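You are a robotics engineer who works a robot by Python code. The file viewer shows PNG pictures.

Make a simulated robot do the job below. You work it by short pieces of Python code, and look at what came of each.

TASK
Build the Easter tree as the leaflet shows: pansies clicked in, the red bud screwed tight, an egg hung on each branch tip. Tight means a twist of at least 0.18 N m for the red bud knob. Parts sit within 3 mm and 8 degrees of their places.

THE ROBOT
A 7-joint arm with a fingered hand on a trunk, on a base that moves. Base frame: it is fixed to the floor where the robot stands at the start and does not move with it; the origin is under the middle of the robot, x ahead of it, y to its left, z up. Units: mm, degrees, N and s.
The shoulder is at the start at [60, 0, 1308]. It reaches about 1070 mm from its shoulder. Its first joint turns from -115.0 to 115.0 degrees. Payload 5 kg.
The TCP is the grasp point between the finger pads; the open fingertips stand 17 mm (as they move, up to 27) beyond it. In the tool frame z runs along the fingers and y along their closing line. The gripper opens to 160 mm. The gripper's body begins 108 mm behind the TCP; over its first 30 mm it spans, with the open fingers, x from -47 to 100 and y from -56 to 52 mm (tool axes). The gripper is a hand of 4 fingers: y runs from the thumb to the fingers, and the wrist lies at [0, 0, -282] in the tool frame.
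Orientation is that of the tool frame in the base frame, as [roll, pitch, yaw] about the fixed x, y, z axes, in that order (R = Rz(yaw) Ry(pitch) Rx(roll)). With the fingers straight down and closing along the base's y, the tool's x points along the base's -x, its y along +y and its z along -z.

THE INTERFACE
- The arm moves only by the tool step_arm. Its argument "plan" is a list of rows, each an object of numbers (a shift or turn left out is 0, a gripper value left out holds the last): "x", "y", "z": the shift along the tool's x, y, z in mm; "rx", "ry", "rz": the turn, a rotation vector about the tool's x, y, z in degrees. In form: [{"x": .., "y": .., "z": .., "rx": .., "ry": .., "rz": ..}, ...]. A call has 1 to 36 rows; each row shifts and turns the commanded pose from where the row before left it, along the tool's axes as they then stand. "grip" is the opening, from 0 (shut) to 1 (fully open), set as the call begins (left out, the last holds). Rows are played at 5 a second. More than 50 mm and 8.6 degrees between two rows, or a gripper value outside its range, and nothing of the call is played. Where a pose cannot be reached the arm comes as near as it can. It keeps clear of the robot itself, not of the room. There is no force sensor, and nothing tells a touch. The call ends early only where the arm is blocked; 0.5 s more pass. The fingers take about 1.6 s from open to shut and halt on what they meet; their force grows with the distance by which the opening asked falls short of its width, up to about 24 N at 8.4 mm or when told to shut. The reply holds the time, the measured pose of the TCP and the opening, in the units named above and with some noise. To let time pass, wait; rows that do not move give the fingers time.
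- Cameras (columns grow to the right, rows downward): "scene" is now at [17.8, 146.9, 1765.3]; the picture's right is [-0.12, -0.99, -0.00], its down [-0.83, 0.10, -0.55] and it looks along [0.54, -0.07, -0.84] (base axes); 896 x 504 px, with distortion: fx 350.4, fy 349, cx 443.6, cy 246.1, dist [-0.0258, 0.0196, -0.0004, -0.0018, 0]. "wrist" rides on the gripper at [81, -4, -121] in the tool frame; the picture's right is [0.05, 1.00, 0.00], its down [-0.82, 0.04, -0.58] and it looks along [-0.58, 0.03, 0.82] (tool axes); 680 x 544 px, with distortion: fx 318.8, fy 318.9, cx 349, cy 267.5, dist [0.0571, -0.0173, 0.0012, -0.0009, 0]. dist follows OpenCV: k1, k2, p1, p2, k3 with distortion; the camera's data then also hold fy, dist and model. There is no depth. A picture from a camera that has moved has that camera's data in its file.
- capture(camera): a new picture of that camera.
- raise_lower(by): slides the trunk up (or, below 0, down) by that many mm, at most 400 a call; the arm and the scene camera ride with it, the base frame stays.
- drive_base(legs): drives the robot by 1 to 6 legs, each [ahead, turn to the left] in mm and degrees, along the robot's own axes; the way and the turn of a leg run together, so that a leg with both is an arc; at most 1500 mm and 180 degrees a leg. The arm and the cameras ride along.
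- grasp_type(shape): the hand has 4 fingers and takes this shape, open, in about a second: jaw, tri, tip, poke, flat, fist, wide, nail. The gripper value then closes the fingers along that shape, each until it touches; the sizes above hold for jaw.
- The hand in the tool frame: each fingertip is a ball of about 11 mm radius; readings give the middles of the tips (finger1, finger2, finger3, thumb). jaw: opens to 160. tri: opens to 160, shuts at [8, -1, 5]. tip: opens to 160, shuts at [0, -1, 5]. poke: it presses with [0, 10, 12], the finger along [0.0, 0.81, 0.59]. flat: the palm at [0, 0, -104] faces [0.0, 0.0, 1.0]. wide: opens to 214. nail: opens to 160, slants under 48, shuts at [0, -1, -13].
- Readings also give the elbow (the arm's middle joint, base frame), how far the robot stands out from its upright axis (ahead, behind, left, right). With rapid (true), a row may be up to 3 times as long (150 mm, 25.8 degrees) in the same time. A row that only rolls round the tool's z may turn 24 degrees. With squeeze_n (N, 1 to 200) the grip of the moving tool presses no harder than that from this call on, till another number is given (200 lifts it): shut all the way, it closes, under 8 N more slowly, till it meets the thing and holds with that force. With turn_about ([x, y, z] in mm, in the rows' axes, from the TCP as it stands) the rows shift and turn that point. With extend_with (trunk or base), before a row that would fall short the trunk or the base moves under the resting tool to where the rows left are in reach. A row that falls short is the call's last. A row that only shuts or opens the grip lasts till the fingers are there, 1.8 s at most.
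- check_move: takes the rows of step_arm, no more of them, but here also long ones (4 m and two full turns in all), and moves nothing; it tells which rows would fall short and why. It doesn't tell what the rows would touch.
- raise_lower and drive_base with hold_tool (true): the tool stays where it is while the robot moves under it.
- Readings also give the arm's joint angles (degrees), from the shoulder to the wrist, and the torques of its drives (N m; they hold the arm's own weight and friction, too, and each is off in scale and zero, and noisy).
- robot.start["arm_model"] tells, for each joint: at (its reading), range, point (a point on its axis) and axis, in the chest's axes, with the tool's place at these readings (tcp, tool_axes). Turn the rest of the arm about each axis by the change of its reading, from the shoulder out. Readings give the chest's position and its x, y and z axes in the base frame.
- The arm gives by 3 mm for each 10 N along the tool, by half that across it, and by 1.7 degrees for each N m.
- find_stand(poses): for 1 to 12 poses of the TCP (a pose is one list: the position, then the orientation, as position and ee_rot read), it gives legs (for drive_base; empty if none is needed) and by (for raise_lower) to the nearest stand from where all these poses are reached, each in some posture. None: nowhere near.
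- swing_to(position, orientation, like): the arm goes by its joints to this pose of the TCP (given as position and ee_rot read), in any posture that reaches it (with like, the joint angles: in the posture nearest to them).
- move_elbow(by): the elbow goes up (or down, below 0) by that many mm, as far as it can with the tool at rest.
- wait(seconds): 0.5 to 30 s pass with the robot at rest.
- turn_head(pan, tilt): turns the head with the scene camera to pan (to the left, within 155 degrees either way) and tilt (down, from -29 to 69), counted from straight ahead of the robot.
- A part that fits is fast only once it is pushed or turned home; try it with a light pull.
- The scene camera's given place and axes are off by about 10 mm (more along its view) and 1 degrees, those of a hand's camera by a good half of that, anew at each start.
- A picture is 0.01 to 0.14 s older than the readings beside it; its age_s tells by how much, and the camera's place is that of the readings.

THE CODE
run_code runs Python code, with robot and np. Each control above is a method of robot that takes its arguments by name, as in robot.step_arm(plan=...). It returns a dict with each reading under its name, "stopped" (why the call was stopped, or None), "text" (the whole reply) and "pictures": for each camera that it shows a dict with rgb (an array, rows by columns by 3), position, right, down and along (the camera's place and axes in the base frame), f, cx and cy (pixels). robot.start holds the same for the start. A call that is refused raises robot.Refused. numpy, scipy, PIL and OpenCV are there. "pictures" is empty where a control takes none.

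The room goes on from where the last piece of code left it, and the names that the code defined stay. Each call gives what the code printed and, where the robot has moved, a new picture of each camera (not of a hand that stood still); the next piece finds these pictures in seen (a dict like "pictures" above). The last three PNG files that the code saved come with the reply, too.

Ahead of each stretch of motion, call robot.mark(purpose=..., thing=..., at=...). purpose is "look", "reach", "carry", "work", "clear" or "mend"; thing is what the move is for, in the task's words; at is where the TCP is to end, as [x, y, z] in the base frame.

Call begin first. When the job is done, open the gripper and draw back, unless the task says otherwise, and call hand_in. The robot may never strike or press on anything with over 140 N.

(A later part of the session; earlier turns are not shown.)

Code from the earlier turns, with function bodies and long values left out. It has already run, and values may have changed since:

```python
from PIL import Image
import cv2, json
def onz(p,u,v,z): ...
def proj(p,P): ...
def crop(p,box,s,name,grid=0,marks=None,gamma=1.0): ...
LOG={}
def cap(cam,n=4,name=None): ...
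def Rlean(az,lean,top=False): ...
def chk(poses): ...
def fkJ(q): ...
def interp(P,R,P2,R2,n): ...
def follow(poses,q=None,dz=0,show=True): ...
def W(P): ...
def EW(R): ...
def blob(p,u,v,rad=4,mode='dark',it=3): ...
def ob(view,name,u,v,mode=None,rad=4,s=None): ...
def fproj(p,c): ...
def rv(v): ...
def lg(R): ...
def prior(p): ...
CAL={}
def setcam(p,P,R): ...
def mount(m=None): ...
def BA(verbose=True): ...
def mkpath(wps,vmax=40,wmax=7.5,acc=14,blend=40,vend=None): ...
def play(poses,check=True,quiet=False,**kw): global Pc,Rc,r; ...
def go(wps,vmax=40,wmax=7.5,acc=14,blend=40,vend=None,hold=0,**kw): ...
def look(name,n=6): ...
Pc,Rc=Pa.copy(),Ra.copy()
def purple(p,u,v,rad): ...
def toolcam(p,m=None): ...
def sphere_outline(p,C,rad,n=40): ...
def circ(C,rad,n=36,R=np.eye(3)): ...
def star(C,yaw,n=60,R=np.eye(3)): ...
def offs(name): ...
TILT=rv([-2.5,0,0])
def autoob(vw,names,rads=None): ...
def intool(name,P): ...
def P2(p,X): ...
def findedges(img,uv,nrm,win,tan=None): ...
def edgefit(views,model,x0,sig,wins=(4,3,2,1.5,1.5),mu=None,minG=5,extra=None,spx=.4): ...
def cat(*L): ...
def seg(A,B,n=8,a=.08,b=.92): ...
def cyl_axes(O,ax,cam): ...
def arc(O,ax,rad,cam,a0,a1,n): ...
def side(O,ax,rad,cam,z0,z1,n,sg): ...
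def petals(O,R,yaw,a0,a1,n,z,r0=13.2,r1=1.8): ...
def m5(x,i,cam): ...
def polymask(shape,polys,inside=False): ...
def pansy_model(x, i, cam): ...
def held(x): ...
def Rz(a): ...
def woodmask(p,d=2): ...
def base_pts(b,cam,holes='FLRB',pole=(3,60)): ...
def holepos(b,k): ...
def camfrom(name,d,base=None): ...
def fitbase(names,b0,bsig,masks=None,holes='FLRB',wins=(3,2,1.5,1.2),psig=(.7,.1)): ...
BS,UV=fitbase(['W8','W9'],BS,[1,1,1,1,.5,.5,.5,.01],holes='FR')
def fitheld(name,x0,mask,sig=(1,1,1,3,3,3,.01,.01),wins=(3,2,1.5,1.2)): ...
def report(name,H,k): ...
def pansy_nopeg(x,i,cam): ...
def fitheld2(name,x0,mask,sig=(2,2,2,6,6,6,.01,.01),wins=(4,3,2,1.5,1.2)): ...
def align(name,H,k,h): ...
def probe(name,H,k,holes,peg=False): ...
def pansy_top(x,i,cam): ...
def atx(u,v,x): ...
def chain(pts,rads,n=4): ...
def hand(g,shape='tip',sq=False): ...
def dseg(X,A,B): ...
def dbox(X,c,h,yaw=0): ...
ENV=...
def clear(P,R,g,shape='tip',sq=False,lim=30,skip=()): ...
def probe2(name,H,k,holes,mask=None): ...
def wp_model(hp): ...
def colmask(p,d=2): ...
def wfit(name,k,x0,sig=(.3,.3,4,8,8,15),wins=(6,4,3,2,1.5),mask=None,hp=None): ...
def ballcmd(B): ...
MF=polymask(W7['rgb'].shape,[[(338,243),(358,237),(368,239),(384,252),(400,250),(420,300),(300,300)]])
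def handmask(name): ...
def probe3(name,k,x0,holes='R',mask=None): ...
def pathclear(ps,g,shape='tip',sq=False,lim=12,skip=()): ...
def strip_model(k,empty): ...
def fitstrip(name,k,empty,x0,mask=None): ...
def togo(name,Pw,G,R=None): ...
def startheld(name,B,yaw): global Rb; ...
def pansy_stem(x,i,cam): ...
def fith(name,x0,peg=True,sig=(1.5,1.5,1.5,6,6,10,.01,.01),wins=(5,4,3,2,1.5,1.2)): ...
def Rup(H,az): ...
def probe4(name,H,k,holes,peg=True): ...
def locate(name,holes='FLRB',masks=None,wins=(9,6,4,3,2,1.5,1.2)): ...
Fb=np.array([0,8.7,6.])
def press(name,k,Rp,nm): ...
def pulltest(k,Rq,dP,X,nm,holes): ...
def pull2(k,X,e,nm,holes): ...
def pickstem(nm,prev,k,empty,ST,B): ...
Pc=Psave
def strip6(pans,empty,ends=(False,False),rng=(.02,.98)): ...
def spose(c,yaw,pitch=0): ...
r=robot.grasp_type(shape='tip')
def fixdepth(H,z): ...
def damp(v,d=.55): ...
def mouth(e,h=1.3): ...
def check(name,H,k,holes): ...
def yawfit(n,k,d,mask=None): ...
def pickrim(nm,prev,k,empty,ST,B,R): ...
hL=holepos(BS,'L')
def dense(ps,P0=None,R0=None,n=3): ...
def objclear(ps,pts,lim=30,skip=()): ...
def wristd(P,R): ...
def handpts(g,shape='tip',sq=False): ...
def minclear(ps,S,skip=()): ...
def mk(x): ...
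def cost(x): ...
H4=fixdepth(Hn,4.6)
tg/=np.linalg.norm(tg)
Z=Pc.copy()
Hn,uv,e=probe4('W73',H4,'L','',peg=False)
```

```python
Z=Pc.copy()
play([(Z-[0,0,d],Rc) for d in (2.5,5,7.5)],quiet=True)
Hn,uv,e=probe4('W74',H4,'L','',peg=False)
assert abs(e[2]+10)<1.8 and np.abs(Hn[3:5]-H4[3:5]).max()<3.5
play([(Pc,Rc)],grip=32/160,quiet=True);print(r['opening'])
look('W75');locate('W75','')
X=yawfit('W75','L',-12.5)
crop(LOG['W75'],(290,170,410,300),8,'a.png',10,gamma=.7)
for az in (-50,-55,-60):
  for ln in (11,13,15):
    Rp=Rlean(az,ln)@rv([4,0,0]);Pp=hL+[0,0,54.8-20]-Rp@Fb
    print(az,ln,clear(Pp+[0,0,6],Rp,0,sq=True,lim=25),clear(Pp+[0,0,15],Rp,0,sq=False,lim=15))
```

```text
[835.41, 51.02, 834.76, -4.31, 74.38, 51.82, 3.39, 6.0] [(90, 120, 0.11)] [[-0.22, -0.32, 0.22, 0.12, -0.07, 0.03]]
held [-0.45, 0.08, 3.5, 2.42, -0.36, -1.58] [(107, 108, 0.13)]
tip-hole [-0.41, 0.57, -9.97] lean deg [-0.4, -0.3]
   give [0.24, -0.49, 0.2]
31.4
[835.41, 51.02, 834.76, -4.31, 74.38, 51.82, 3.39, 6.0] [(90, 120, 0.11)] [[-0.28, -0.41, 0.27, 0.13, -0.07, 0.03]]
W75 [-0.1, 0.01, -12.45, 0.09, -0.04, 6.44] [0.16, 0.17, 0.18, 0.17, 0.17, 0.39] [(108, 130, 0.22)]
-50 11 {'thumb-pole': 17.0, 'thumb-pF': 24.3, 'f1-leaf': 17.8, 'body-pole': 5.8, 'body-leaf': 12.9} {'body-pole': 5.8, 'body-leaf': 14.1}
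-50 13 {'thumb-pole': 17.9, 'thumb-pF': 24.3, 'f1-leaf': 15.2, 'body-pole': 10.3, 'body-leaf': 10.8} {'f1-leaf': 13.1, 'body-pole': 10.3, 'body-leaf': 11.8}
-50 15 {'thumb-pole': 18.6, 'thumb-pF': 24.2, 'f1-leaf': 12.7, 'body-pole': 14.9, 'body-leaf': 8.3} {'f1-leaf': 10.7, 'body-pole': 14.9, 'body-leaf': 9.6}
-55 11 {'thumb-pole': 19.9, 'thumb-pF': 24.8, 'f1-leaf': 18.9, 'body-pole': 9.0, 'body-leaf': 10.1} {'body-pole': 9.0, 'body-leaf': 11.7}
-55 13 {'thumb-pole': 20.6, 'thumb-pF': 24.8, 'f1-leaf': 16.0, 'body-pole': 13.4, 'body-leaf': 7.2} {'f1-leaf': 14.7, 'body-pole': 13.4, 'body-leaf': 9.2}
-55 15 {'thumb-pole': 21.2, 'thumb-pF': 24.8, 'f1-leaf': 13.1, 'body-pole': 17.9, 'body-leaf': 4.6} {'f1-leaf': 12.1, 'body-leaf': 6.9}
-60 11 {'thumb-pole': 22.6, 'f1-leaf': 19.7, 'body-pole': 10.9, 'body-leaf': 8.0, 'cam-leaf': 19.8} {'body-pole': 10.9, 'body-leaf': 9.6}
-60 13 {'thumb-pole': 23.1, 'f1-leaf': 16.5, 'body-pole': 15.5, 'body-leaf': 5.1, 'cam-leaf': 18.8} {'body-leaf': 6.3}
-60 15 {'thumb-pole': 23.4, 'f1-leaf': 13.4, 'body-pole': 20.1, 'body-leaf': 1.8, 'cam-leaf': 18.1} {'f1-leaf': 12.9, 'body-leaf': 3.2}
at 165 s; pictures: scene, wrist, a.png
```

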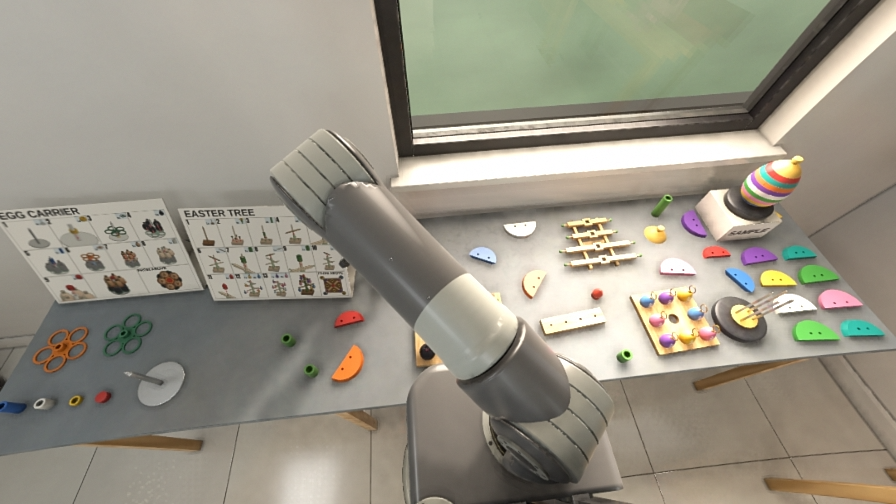

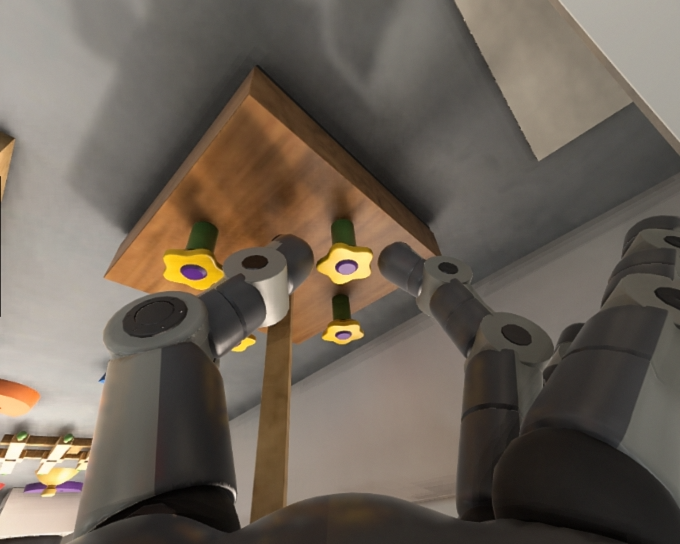

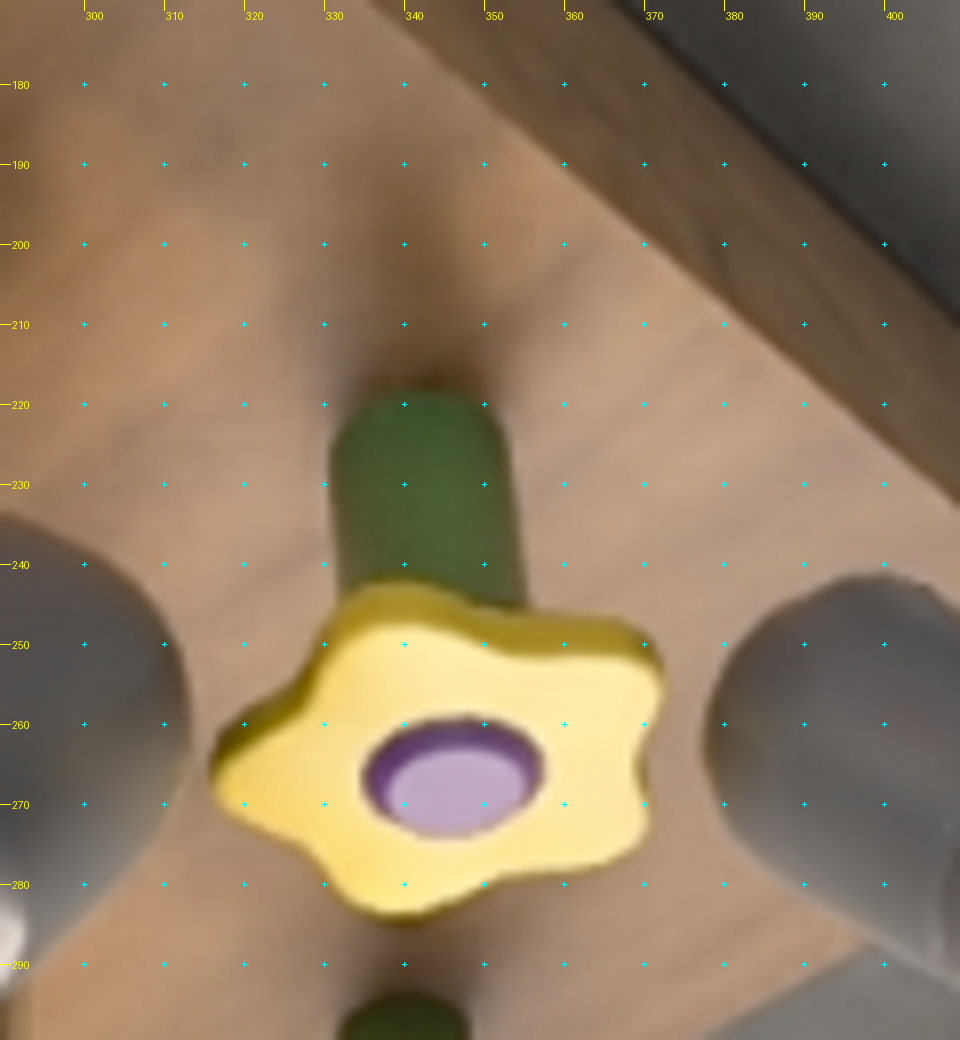

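```python
def press(name,k,Rp,dmax=20):
    dP,dr=offs(name);Pp=holepos(BS,k)+[0,0,54.8]-Rp@Fb-dP
    robot.mark(purpose='work',thing='pansy',at=W(Pp-[0,0,dmax]))
    ps=mkpath([(np.r_[Pp[:2],max(Pc[2],Pp[2]-5)],Rp),(Pp-[0,0,9],Rp)],vmax=8,acc=5,wmax=4,blend=3)
    ps=[ps[0]]*max(0,4-len(ps))+ps
    ps+=[(Pp-[0,0,d],Rp) for d in (12,15,18,dmax,dmax)]
    print(pathclear(ps,0,sq=True));play(ps,grip=0,squeeze_n=16);return Pp
Rp=Rlean(-50,14)@rv([3.5,0,0])
robot.mark(purpose='work',thing='pansy',at=W(Pc+[0,0,24]))
Z=Pc.copy();play([(Z+[0,0,d],Rc) for d in (6,16,24)],quiet=True)
Pp=press('W75','L',Rp,20.5)
look('W76');locate('W76','');print(offs('W76'));x=yawfit('W76','L',-13.5,MF)
crop(LOG['W76'],(290,170,410,300),8,'a.png',10,gamma=.7)
```

```text
{'body-leaf': 8.8}
t 168.8 10 rows; cmd [831.9  99.2 875.1] err [3.9 1.7 7.4] [0.42, -0.66, 0.09] open 0.0 q [-42.5, 60.8, -13.2, 88.4, -14.9, 38.9, -9.3] tips [-0.2, 5.5, 4.1] [0.0, -10.5, 4.8]
[835.41, 51.02, 834.76, -4.31, 74.38, 51.82, 3.39, 6.0] [(91, 120, 0.1)] [[1.41, 0.52, 2.82, 0.16, -0.08, -0.03]]
(array([4. , 1. , 8.1]), array([ 0.4, -0.6, -0. ]))
W76 [0.24, 0.44, -13.62, 1.52, -2.3, 5.97] [0.2, 0.22, 0.43, 0.22, 0.21, 0.52] [(66, 130, 0.18)]
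at 169 s; pictures: scene, wrist, a.png
```

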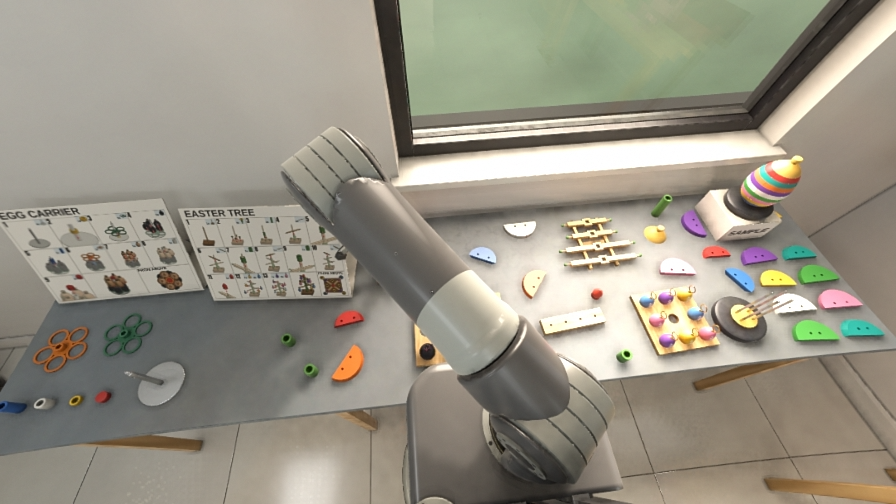

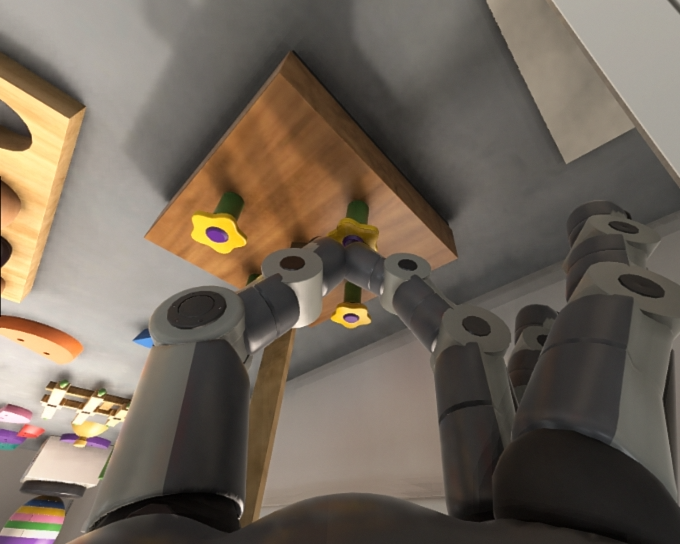

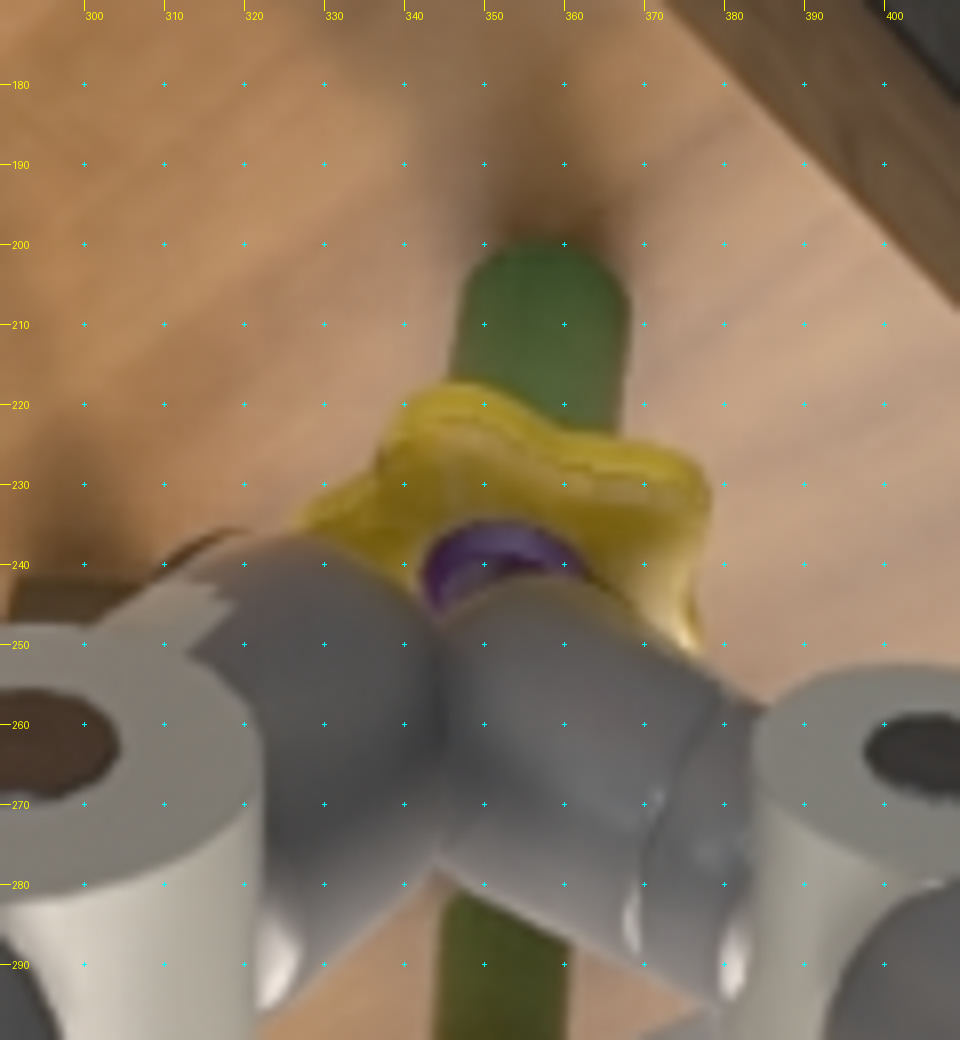

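```python
robot.mark(purpose='work',thing='pansy',at=W(holepos(BS,'L')+[0,0,33]))
Rq=Rlean(-53,15)@TILT
X,e=pulltest('L',Rq,offs('W75')[0],np.array([0,0,-13.7,0,0,6.]),'W77','')
assert X[2]<-13.4
X=pull2('L',X,e,'W77','')
```

```text
{'body-leaf': 8.6, 'thumb-pF': 9.2} {'thumb-pF': 11.6, 'body-leaf': 8.6}
[835.41, 51.02, 834.76, -4.31, 74.38, 51.82, 3.39, 6.0] [(89, 120, 0.13)] [[-0.12, -0.21, 0.51, 0.11, -0.11, 0.02]]
rim offset [-0.3  0.2  0.1]
pansy tip [-0.17, 0.07, -13.57] tilt [0.1, -0.1, 6.8] [(121, 130, 0.2)]
closed 23.5
pulled 23.6
[835.41, 51.02, 834.76, -4.31, 74.38, 51.82, 3.39, 6.0] [(86, 120, 0.17)] [[-0.06, -0.75, 0.14, 0.06, -0.01, 0.03]]
[-0.29, -0.5, 0.28] [-0.13, -0.8, -0.56]
pansy tip [-0.12, 0.05, -13.68] tilt [0.1, -0.1, 6.7] [(114, 130, 0.2)]
at 174 s; pictures: scene, wrist, a.png
```

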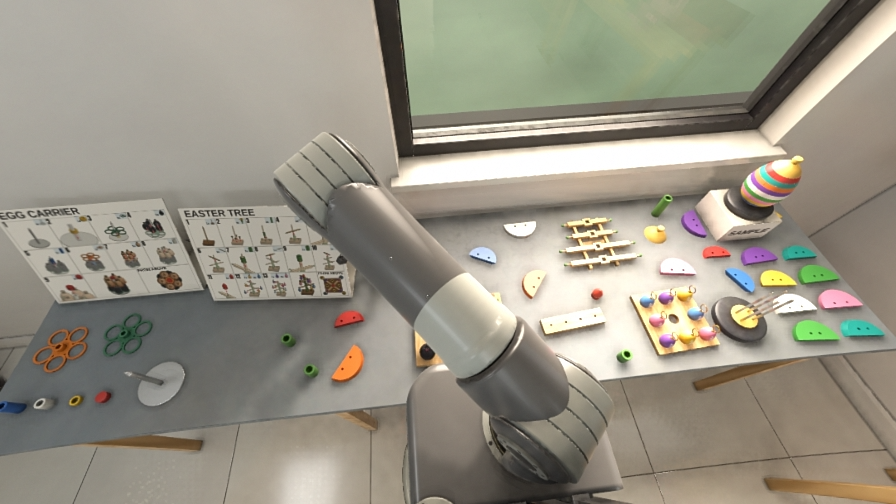

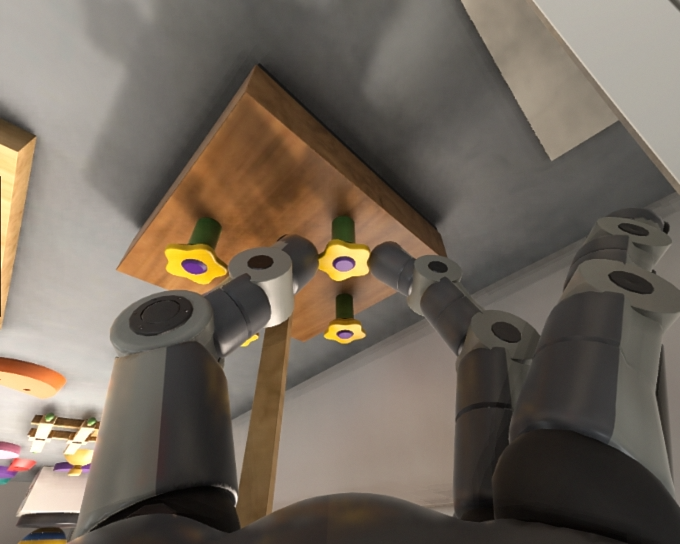

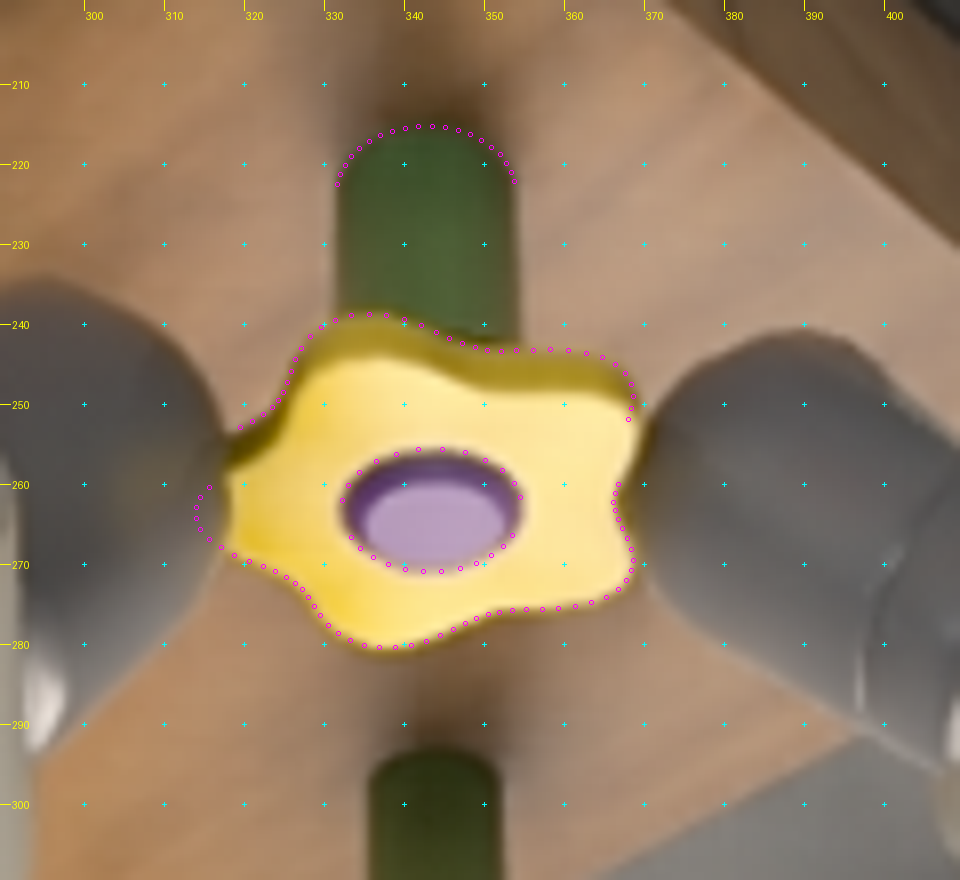

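```python
ENV['pL']=lambda X:dbox(X,holepos(BS,'L')+[0,0,15],[11,11,15])
def pole_model(z0,z1):
    def m(x,i,cam):
        C=np.array([x[0],x[1],0]);cs=[C+Rz(x[2])@np.array([a,b,0])*x[3]/2 for a,b in((1,1),(1,-1),(-1,-1),(-1,1))]
        d=[np.linalg.norm((c-cam['position'])[:2]) for c in cs];cs=[c for j,c in enumerate(cs) if j!=int(np.argmax(d))]
        return cat(*[seg(c+[0,0,z0[i]],c+[0,0,z1[i]],10,0,1) for c in cs])
    return m
vs=['W61','W64a','W73','W75','W69']
for n in vs: print(n,np.round(P2(CAL[n],np.array([[BS[0],BS[1],z] for z in(880,900,950,980)]))).tolist())
x,sd,UV,st=edgefit([CAL[n] for n in vs],pole_model([880,880,900,900,900],[960,960,975,975,980]),[BS[0],BS[1],40.7,11.5],[1,1,5,2],wins=(4,3,2,1.5),minG=4)
print(x,sd,st)
ims=[crop(LOG[n],(230,280,400,500),3,None,20,marks=UV[vs.index(n)],gamma=.7) for n in('W61','W75')]
o=Image.new('RGB',(1020,660));[o.paste(im,(510*i,0)) for i,im in enumerate(ims)];o.save('a.png')
S8=cap('scene',8,'S8');crop(S8,(545,150,810,310),4.5,'b.png',20)
print(CAL['S2']['position'],LOG['S2']['position'],S8['position'],CAL['S2']['along'],LOG['S2']['along'],S8['along'])
```

```text
W61 [[341.0, 339.0], [342.0, 372.0], [345.0, 485.0], [347.0, 583.0]]
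W64a [[342.0, 342.0], [342.0, 376.0], [344.0, 490.0], [345.0, 589.0]]
W73 [[281.0, 320.0], [279.0, 353.0], [272.0, 467.0], [265.0, 569.0]]
W75 [[280.0, 333.0], [278.0, 369.0], [270.0, 491.0], [263.0, 602.0]]
W69 [[282.0, 302.0], [280.0, 333.0], [274.0, 436.0], [268.0, 525.0]]
[835.3  51.1  40.5  11.7] [0.  0.1 0.2 0. ] [(28, 30, 0.34), (27, 30, 0.14), (25, 30, 0.24), (22, 30, 0.24), (27, 30, 0.25)]
[ 258.5  -31.1 1775.8] [ 262.5  -16.7 1765.3] [ 262.1  -16.3 1765.9] [ 0.5 -0.  -0.8] [ 0.5 -0.1 -0.8] [ 0.5 -0.1 -0.8]
at 174 s; pictures: a.png, b.png
```

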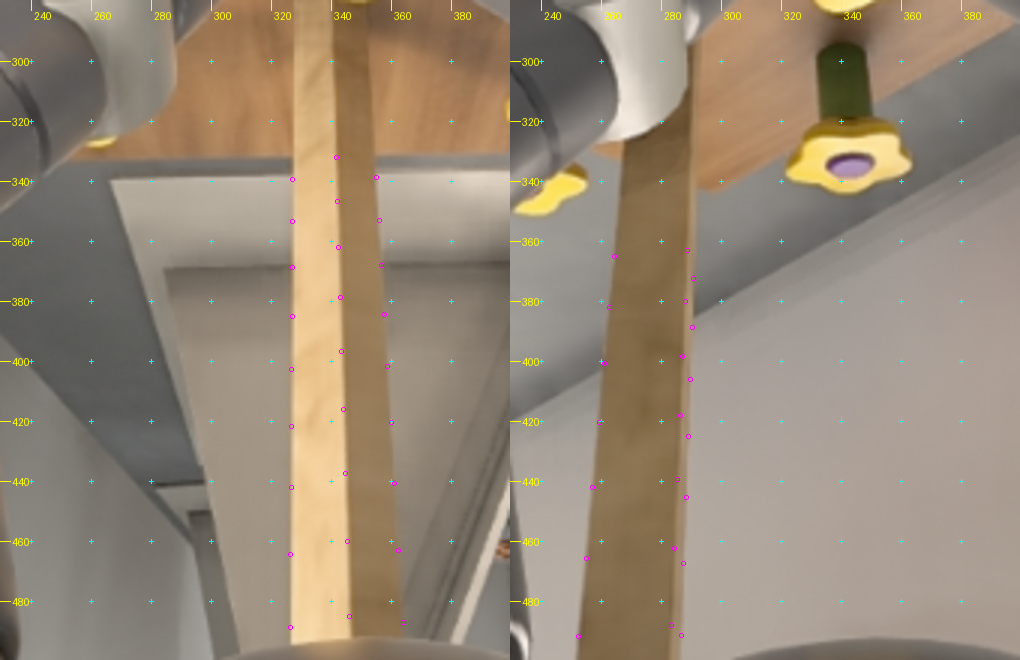

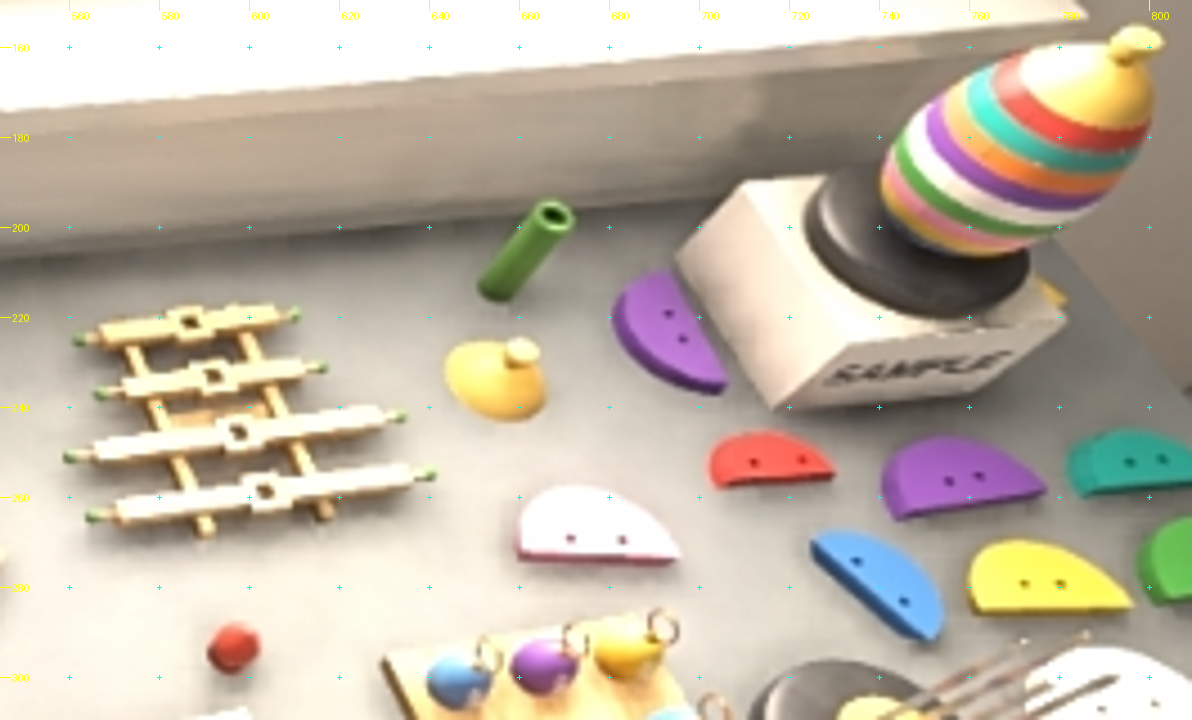

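```python
POLE=np.array([835.35,51.05]);c=CAL['S2']
B0=onz(c,654.5,234.5,800);print(B0,[ (z,onz(c,660.5,227.5,z)) for z in (830,840,850)])
print('box',[onz(c,*uv,800) for uv in((694.5,206.5),(717,240),(760,237))],[onz(c,*uv,880) for uv in((710,190),(733,225.5))])
ENV['cone']=lambda X:dseg(X,[828,-822,800],[828,-822,825])-28
ENV['rack']=lambda X:dbox(X,[843,-583,812],[95,128,13],1.7)
ENV['sample']=lambda X:dbox(X,[900,-1085,850],[100,100,50])
ENV['slL']=lambda X:dseg(X,[937,-843,800],[937,-843,878])-13
for az,ln in((-32,55),(-28,55),(-30,52),(-25,58),(-35,50)):
    R=Rlean(az,ln)@TILT;P=np.array([937,-843,877])-R@[0,-.8,4.7]
    print(az,ln,round(wristd(P,R)),clear(P,R,42,lim=35),clear(P-R[:,2]*45,R,42,lim=25),clear(P,R,26,sq=True,lim=25))
```

```text
[ 854.6 -806.5  800. ] [(830, array([ 861.5, -815. ,  830. ])), (840, array([ 855.1, -806.7,  840. ])), (850, array([ 848.7, -798.4,  850. ]))]
box [array([  956.6, -1002.9,   800. ]), array([  809.8, -1006.8,   800. ]), array([  805.6, -1156.8,   800. ])] [array([  962.6, -1011.5,   880. ]), array([  811.8, -1006.4,   880. ])]
-32 55 757 {'thumb-slL': 7.2, 'finger-slL': 8.8, 'f3-sill': 21.9, 'f3-wall': 33.5, 'cam-cone': 29.3} {} {'thumb-slL': -0.8, 'finger-slL': 0.8}
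-28 55 764 {'thumb-slL': 7.2, 'finger-slL': 8.8, 'f3-sill': 25.8, 'cam-cone': 26.2} {} {'thumb-slL': -0.8, 'finger-slL': 0.8}
-30 52 764 {'thumb-slL': 7.2, 'finger-slL': 8.8, 'f3-sill': 22.4, 'cam-cone': 33.4} {} {'thumb-slL': -0.8, 'finger-slL': 0.8}
-25 58 768 {'thumb-slL': 7.2, 'finger-slL': 8.8, 'f1-rack': 31.6, 'f3-sill': 30.0, 'cam-cone': 18.8} {} {'thumb-slL': -0.8, 'finger-slL': 0.8, 'cam-cone': 18.8}
-35 50 760 {'thumb-slL': 7.2, 'finger-slL': 8.8, 'f3-sill': 16.8, 'f3-wall': 25.3} {'f3-sill': 17.2} {'thumb-slL': -0.8, 'finger-slL': 0.8, 'f3-sill': 24.1}
at 174 s; pictures: none, as the robot has not moved
```

```python
ENV['cone']=lambda X:np.minimum(dseg(X,[855,-807,800],[855,-807,832])-9,np.linalg.norm(X-[855,-807,795],axis=1)-33)
RL=lambda a,l:Rlean(a,l)@TILT
w=[(Pc+[-3,-2,28],None,12),(np.r_[800,89,902],RL(-59,15),25),(np.r_[716,85,912],RL(-62,15),40),(np.r_[700,30,950],RL(-25,13),60),(np.r_[735,-200,950],RL(-25,15),100),(np.r_[815,-560,925],RL(-35,25))]
ps=mkpath(w,vmax=44,wmax=8,acc=12);D=dense(ps)
print(len(ps),pathclear(D,33,lim=25),min(wristd(*a) for a in D),chk(ps))
```

```text
25 {'thumb-pole': 18.6, 'thumb-base': 19.3, 'thumb-pF': 11.9, 'thumb-pL': 0.5, 'finger-base': 21.8, 'finger-pL': 2.6, 'f1-leaf': 11.7, 'body-pole': 15.5, 'body-leaf': 9.0} 364.5945153566364 every row is in reach
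at 174 s; pictures: scene, wrist
```

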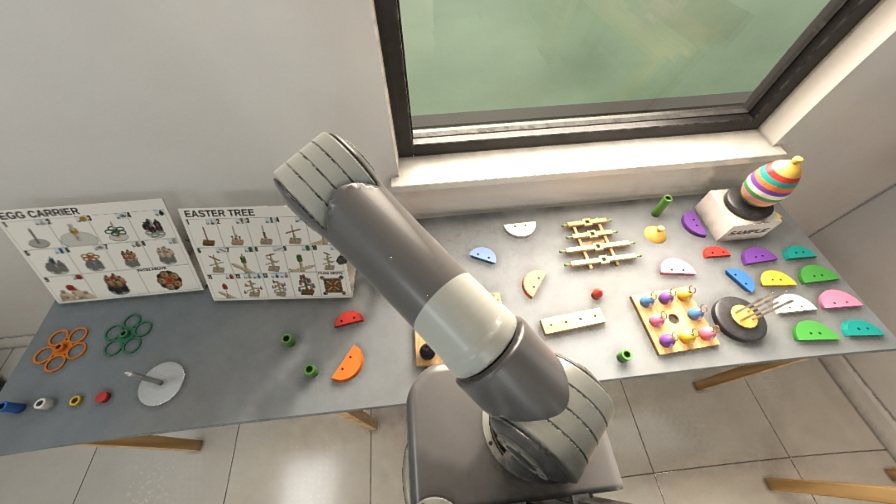

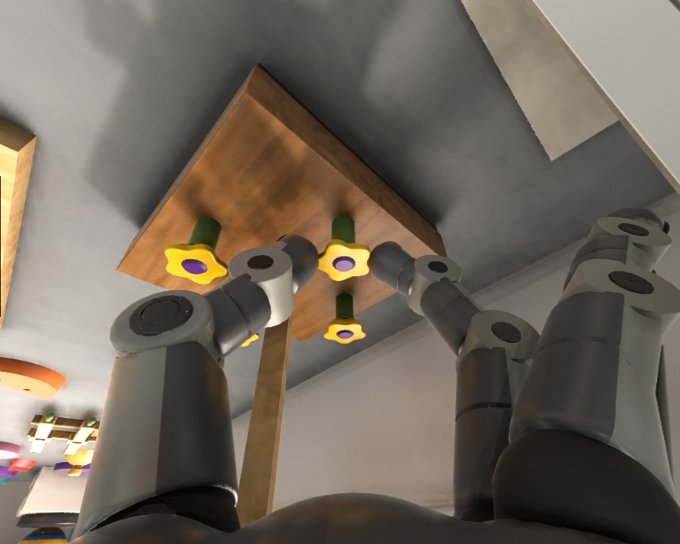

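```python
robot.mark(purpose='clear',thing='pansy',at=W([716,85,912]))
play([(Pc,Rc)],grip=34/160,quiet=True)
robot.mark(purpose='reach',thing='long sleeve',at=W([934,-840,880]))
play(ps)
look('W78',8);crop(LOG['W78'],(130,20,560,300),2.8,'a.png',20)
```

```text
t 180.5 25 rows; cmd [ 815. -560.  925.] err [0.1 1.2 1.2] [0.28, -0.07, 0.13] open 32.5 q [50.2, 51.9, 12.4, 103.8, -77.9, 3.6, -24.6] tips [-0.3, 28.0, 7.4] [-0.5, -30.2, 3.9]
at 181 s; pictures: scene, wrist, a.png
```

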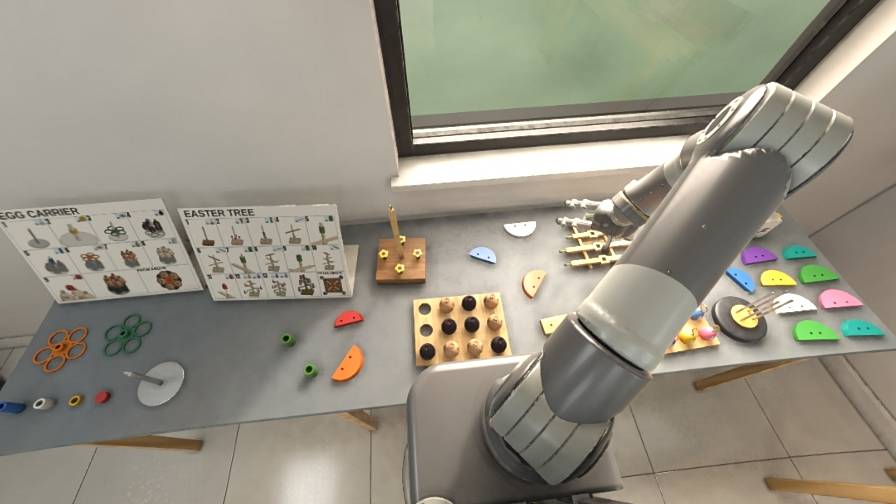

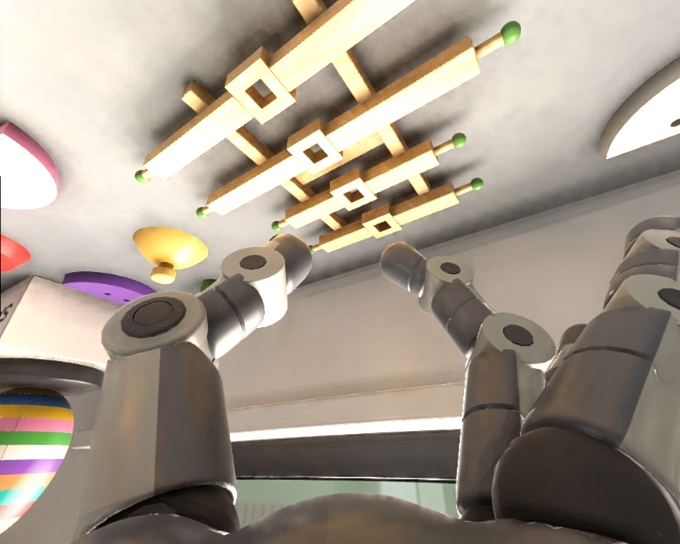

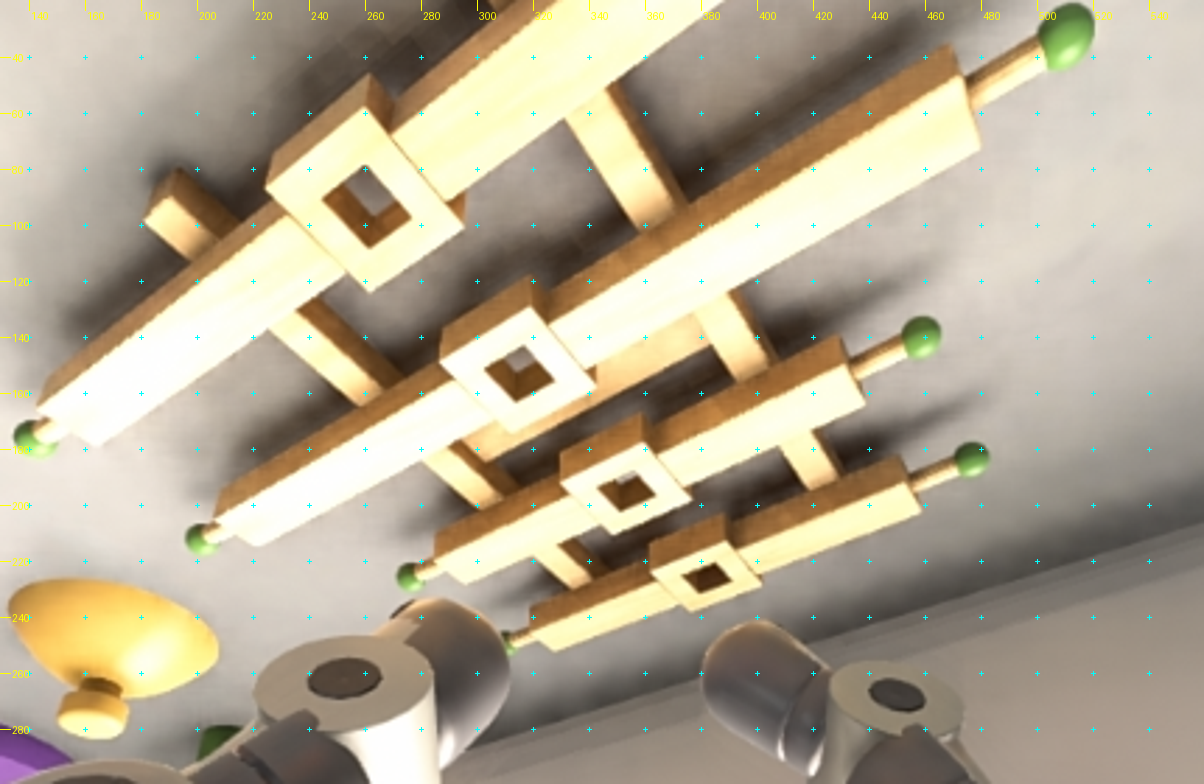

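```python
print(onz(CAL['W78'],208,278.5,800))
Gs=np.array([0,-.8,4.7]);Rs_=RL(-31,55);Pg=np.array([937,-843,877])-Rs_@Gs;Ph=Pg-Rs_[:,2]*50
ps=mkpath([(np.r_[850,-720,935],RL(-32,44),80),(Ph,Rs_)],vmax=40,wmax=7,acc=12,vend=7);D=dense(ps)
print(len(ps),pathclear(D,44,lim=35))
play(ps,grip=44/160)
look('W79',8);crop(LOG['W79'],(270,110,420,310),6,'a.png',10,gamma=.7)
```

```text
[ 929.4 -840.3  800. ]
12 {'f3-sill': 34.0, 'thumb-slL': 34.7, 'finger-slL': 34.8}
t 183.4 12 rows; cmd [ 897.8 -821.3  908.4] err [ 0.3 -0.6 -1.1] [-0.05, 0.14, -0.06] open 42.2 q [49.6, 79.6, -10.1, 60.1, -51.4, -33.1, -28.5] tips [0.0, 32.9, 6.8] [1.4, -35.6, 4.1]
at 183 s; pictures: scene, wrist, a.png
```

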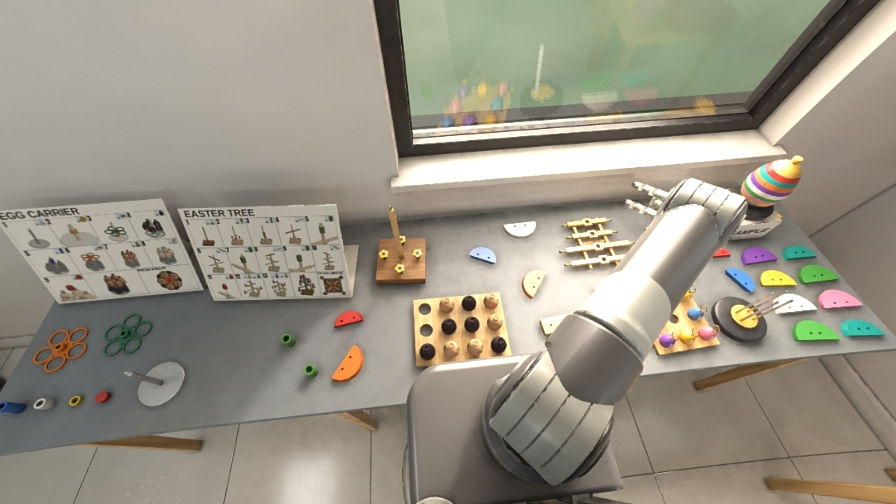

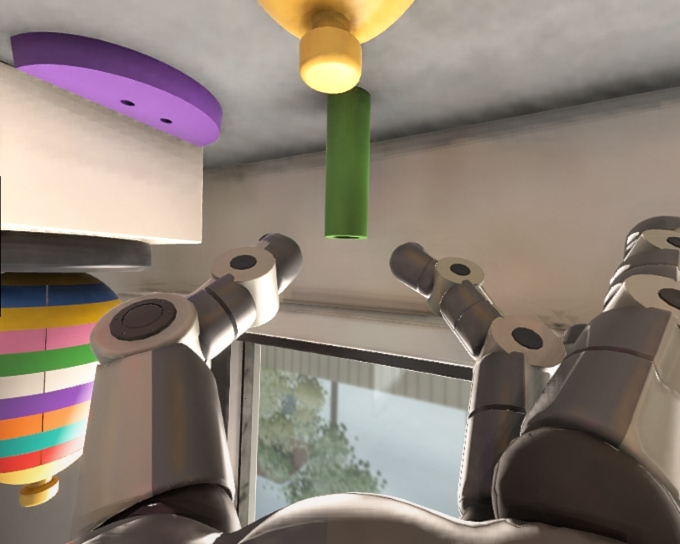

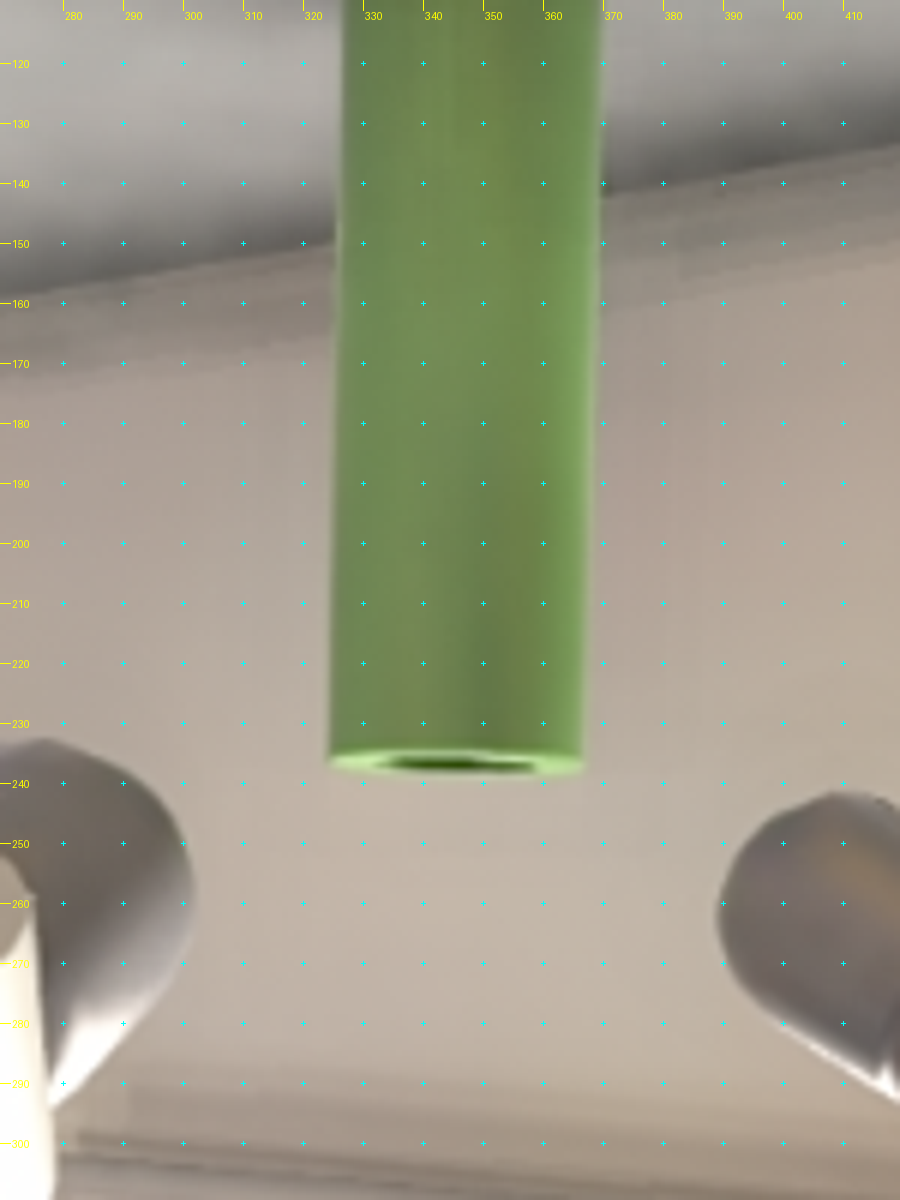

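```python
ZT=799.6;EZ=np.array([0,0,1.])
def sleeve_pts(O,ax,rad,h,cam,rin=None,top=True,bot=True,zs=(.06,.95)):
    cp=cam['position'];L=[side(O,ax,rad,cp,h*zs[0],h*zs[1],14,s) for s in(1,-1)]
    up=(cp-O)@ax
    if bot: L.append(arc(O,ax,rad,cp,-70,70,12))
    if top:
        L.append(arc(O+ax*h,ax,rad,cp,-70,70,12))
        if up>h+8: L.append(arc(O+ax*h,ax,rad,cp,110,250,12))
        if up>h+25 and rin: L.append(arc(O+ax*h,ax,rin,cp,0,345,24))
    return cat(*L)
def greenmask(p,d=7):
    a=np.asarray(p['rgb'],np.float32);g=(a[...,1]>a[...,0]*1.1)&(a[...,1]>a[...,2]*1.3);return cv2.dilate(g.astype(np.uint8),np.ones((d,d),np.uint8)).astype(bool)
c=dict(CAL['W79']);c['mask']=polymask(c['rgb'].shape,[[(290,20),(364,20),(362,80),(350,92),(335,99),(290,99)]])
m=lambda x,i,cam:sleeve_pts(np.r_[x[:2],ZT],EZ,x[2],x[3],cam)
x,sd,UV,st=edgefit([c],m,[940,-846,13,90],[10,10,2,5],wins=(9,6,4,3,2,1.5),minG=3);print(np.round(x,2),sd,st)
SL=x;crop(c,(290,60,400,260),6,'a.png',10,gamma=.7,marks=UV[0])
print(proj(CAL['W78'],circ(np.r_[x[:2],ZT],x[2],12)).round(1).tolist());print(proj(CAL['S2'],np.r_[x[:2],ZT+x[3]]))
print([onz(c,330,93,z) for z in (835,840,845)],c['position'])
```

```text
Traceback (most recent call last):
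  File "code127", line 14, in <lambda>
    m=lambda x,i,cam:sleeve_pts(np.r_[x[:2],ZT],EZ,x[2],x[3],cam)
                     ~~~~~~~~~~^^^^^^^^^^^^^^^^^^^^^^^^^^^^^^^^^^
  File "code127", line 3, in sleeve_pts
    cp=cam['position'];L=[side(O,ax,rad,cp,h*zs[0],h*zs[1],14,s) for s in(1,-1)]
                          ~~~~^^^^^^^^^^^^^^^^^^^^^^^^^^^^^^^^^^
  File "code28", line 49, in side
    e1,e2,D=cyl_axes(O,ax,cam);c=rad/D;B=O+rad*(c*e1+sg*np.sqrt(1-c*c)*e2);return seg(B+ax*z0,B+ax*z1,n,0,1)
            ~~~~~~~~^^^^^^^^^^
  File "code28", line 44, in cyl_axes
    e1=cam['position']-O;e1=e1-ax*(e1@ax);D=np.linalg.norm(e1);e1/=D;return e1,np.cross(ax,e1),D
       ~~~^^^^^^^^^^^^
IndexError: only integers, slices (`:`), ellipsis (`...`), numpy.newaxis (`None`) and integer or boolean arrays are valid indices
at 183 s; pictures: none, as the robot has not moved
```

```python
def sleeve_pts(O,ax,rad,h,cam,rin=None,top=True,bot=True,zs=(.06,.95),up=None):
    L=[side(O,ax,rad,cam,h*zs[0],h*zs[1],14,s) for s in(1,-1)]
    if bot: L.append(arc(O,ax,rad,cam,-70,70,12))
    if top: L.append(arc(O+ax*h,ax,rad,cam,-70,70,12))
    if top and up: L.append(arc(O+ax*h,ax,rad,cam,110,250,12))
    if top and rin: L.append(arc(O+ax*h,ax,rin,cam,0,345,24))
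    return cat(*L)
x,sd,UV,st=edgefit([c],m,[940,-846,13,90],[10,10,2,5],wins=(9,6,4,3,2,1.5),minG=3);print(np.round(x,2).tolist(),sd,st)
SL=x;crop(c,(290,60,400,260),6,'a.png',10,gamma=.7,marks=UV[0])
print(proj(CAL['W78'],circ(np.r_[x[:2],ZT],x[2],12)).round(1).tolist());print(proj(CAL['S2'],np.r_[x[:2],ZT+x[3]]))
print([onz(c,330,93,z) for z in (835,840,845)],c['position'])
```

```text
[940.8, -844.82, 13.37, 87.67] [0.3 0.1 0.1 0.1] [(44, 52, 0.27)]
[[221.1, 286.0], [223.4, 284.3], [223.0, 282.1], [219.8, 279.9], [214.7, 278.3], [209.0, 277.8], [204.4, 278.5], [202.2, 280.3], [202.9, 282.6], [206.3, 284.8], [211.3, 286.2], [216.7, 286.7]]
[667.4 197.5]
[array([ 874.9, -818.6,  835. ]), array([ 866.9, -813.7,  840. ]), array([ 858.8, -808.8,  845. ])] [ 760.5 -749.3  905.9]
at 183 s; pictures: a.png
```

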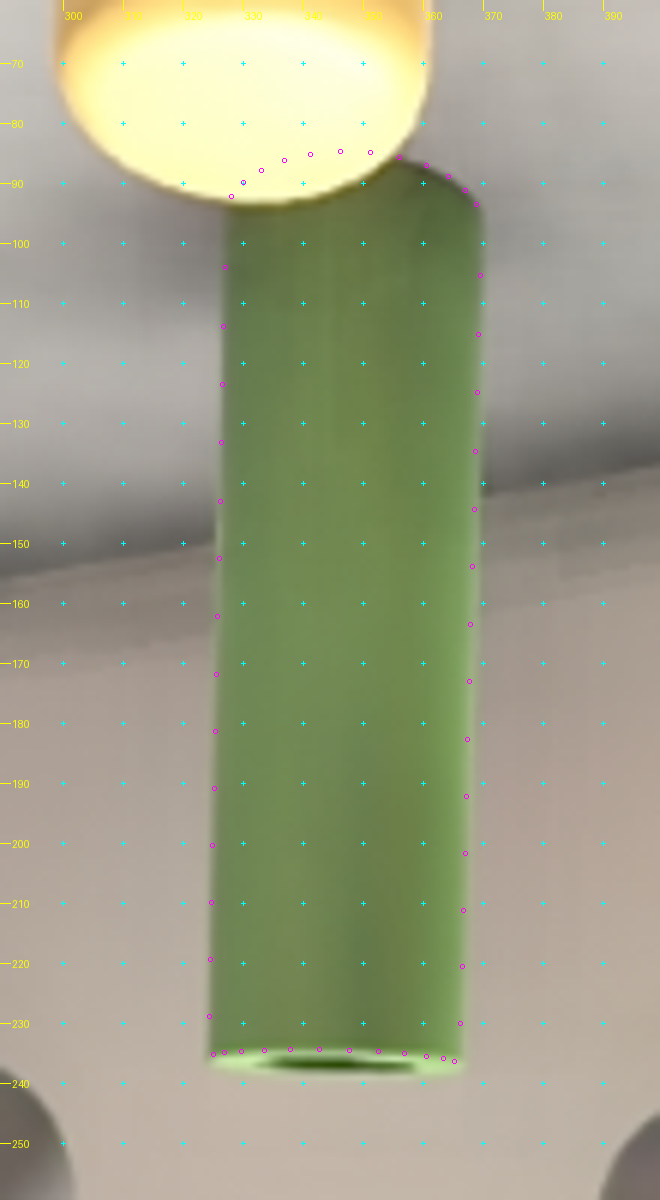

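```python
Tg=np.r_[SL[:2],ZT+SL[3]-12];Pg=togo('W79',Tg,Gs)
ps=mkpath([(Pg,Rc)],vmax=14,acc=6,vend=3);print(pathclear(ps,44,lim=25,skip=('slL',)))
play(ps+[ps[-1]],quiet=True)
look('W80');c=dict(CAL['W80']);c['mask']=greenmask(c)&polymask(c['rgb'].shape,[[(280,225),(318,225),(318,300),(280,300)],[(374,225),(420,225),(420,300),(374,300)]])
m=lambda x,i,cam:sleeve_pts(np.r_[x[:2],ZT+x[4]],EZ,x[2],x[3],cam)
x,sd,UV,st=edgefit([c],m,np.r_[SL,0],[2,2,.1,.5,1],wins=(5,4,3,2,1.5),minG=3);print(np.round(x,2).tolist(),sd,st,intool('W80',np.r_[x[:2],ZT+x[4]+x[3]-12])-Gs)
crop(c,(270,60,420,330),4,'a.png',10,gamma=.7,marks=UV[0])
```

```text
{'f3-sill': 20.8}
[940.63, -844.87, 13.47, 87.38, 0.32] [0.6 0.3 0.1 0.4 0.3] [(37, 52, 0.24)] [-0.7  0.6  0.1]
at 186 s; pictures: scene, wrist, a.png
```

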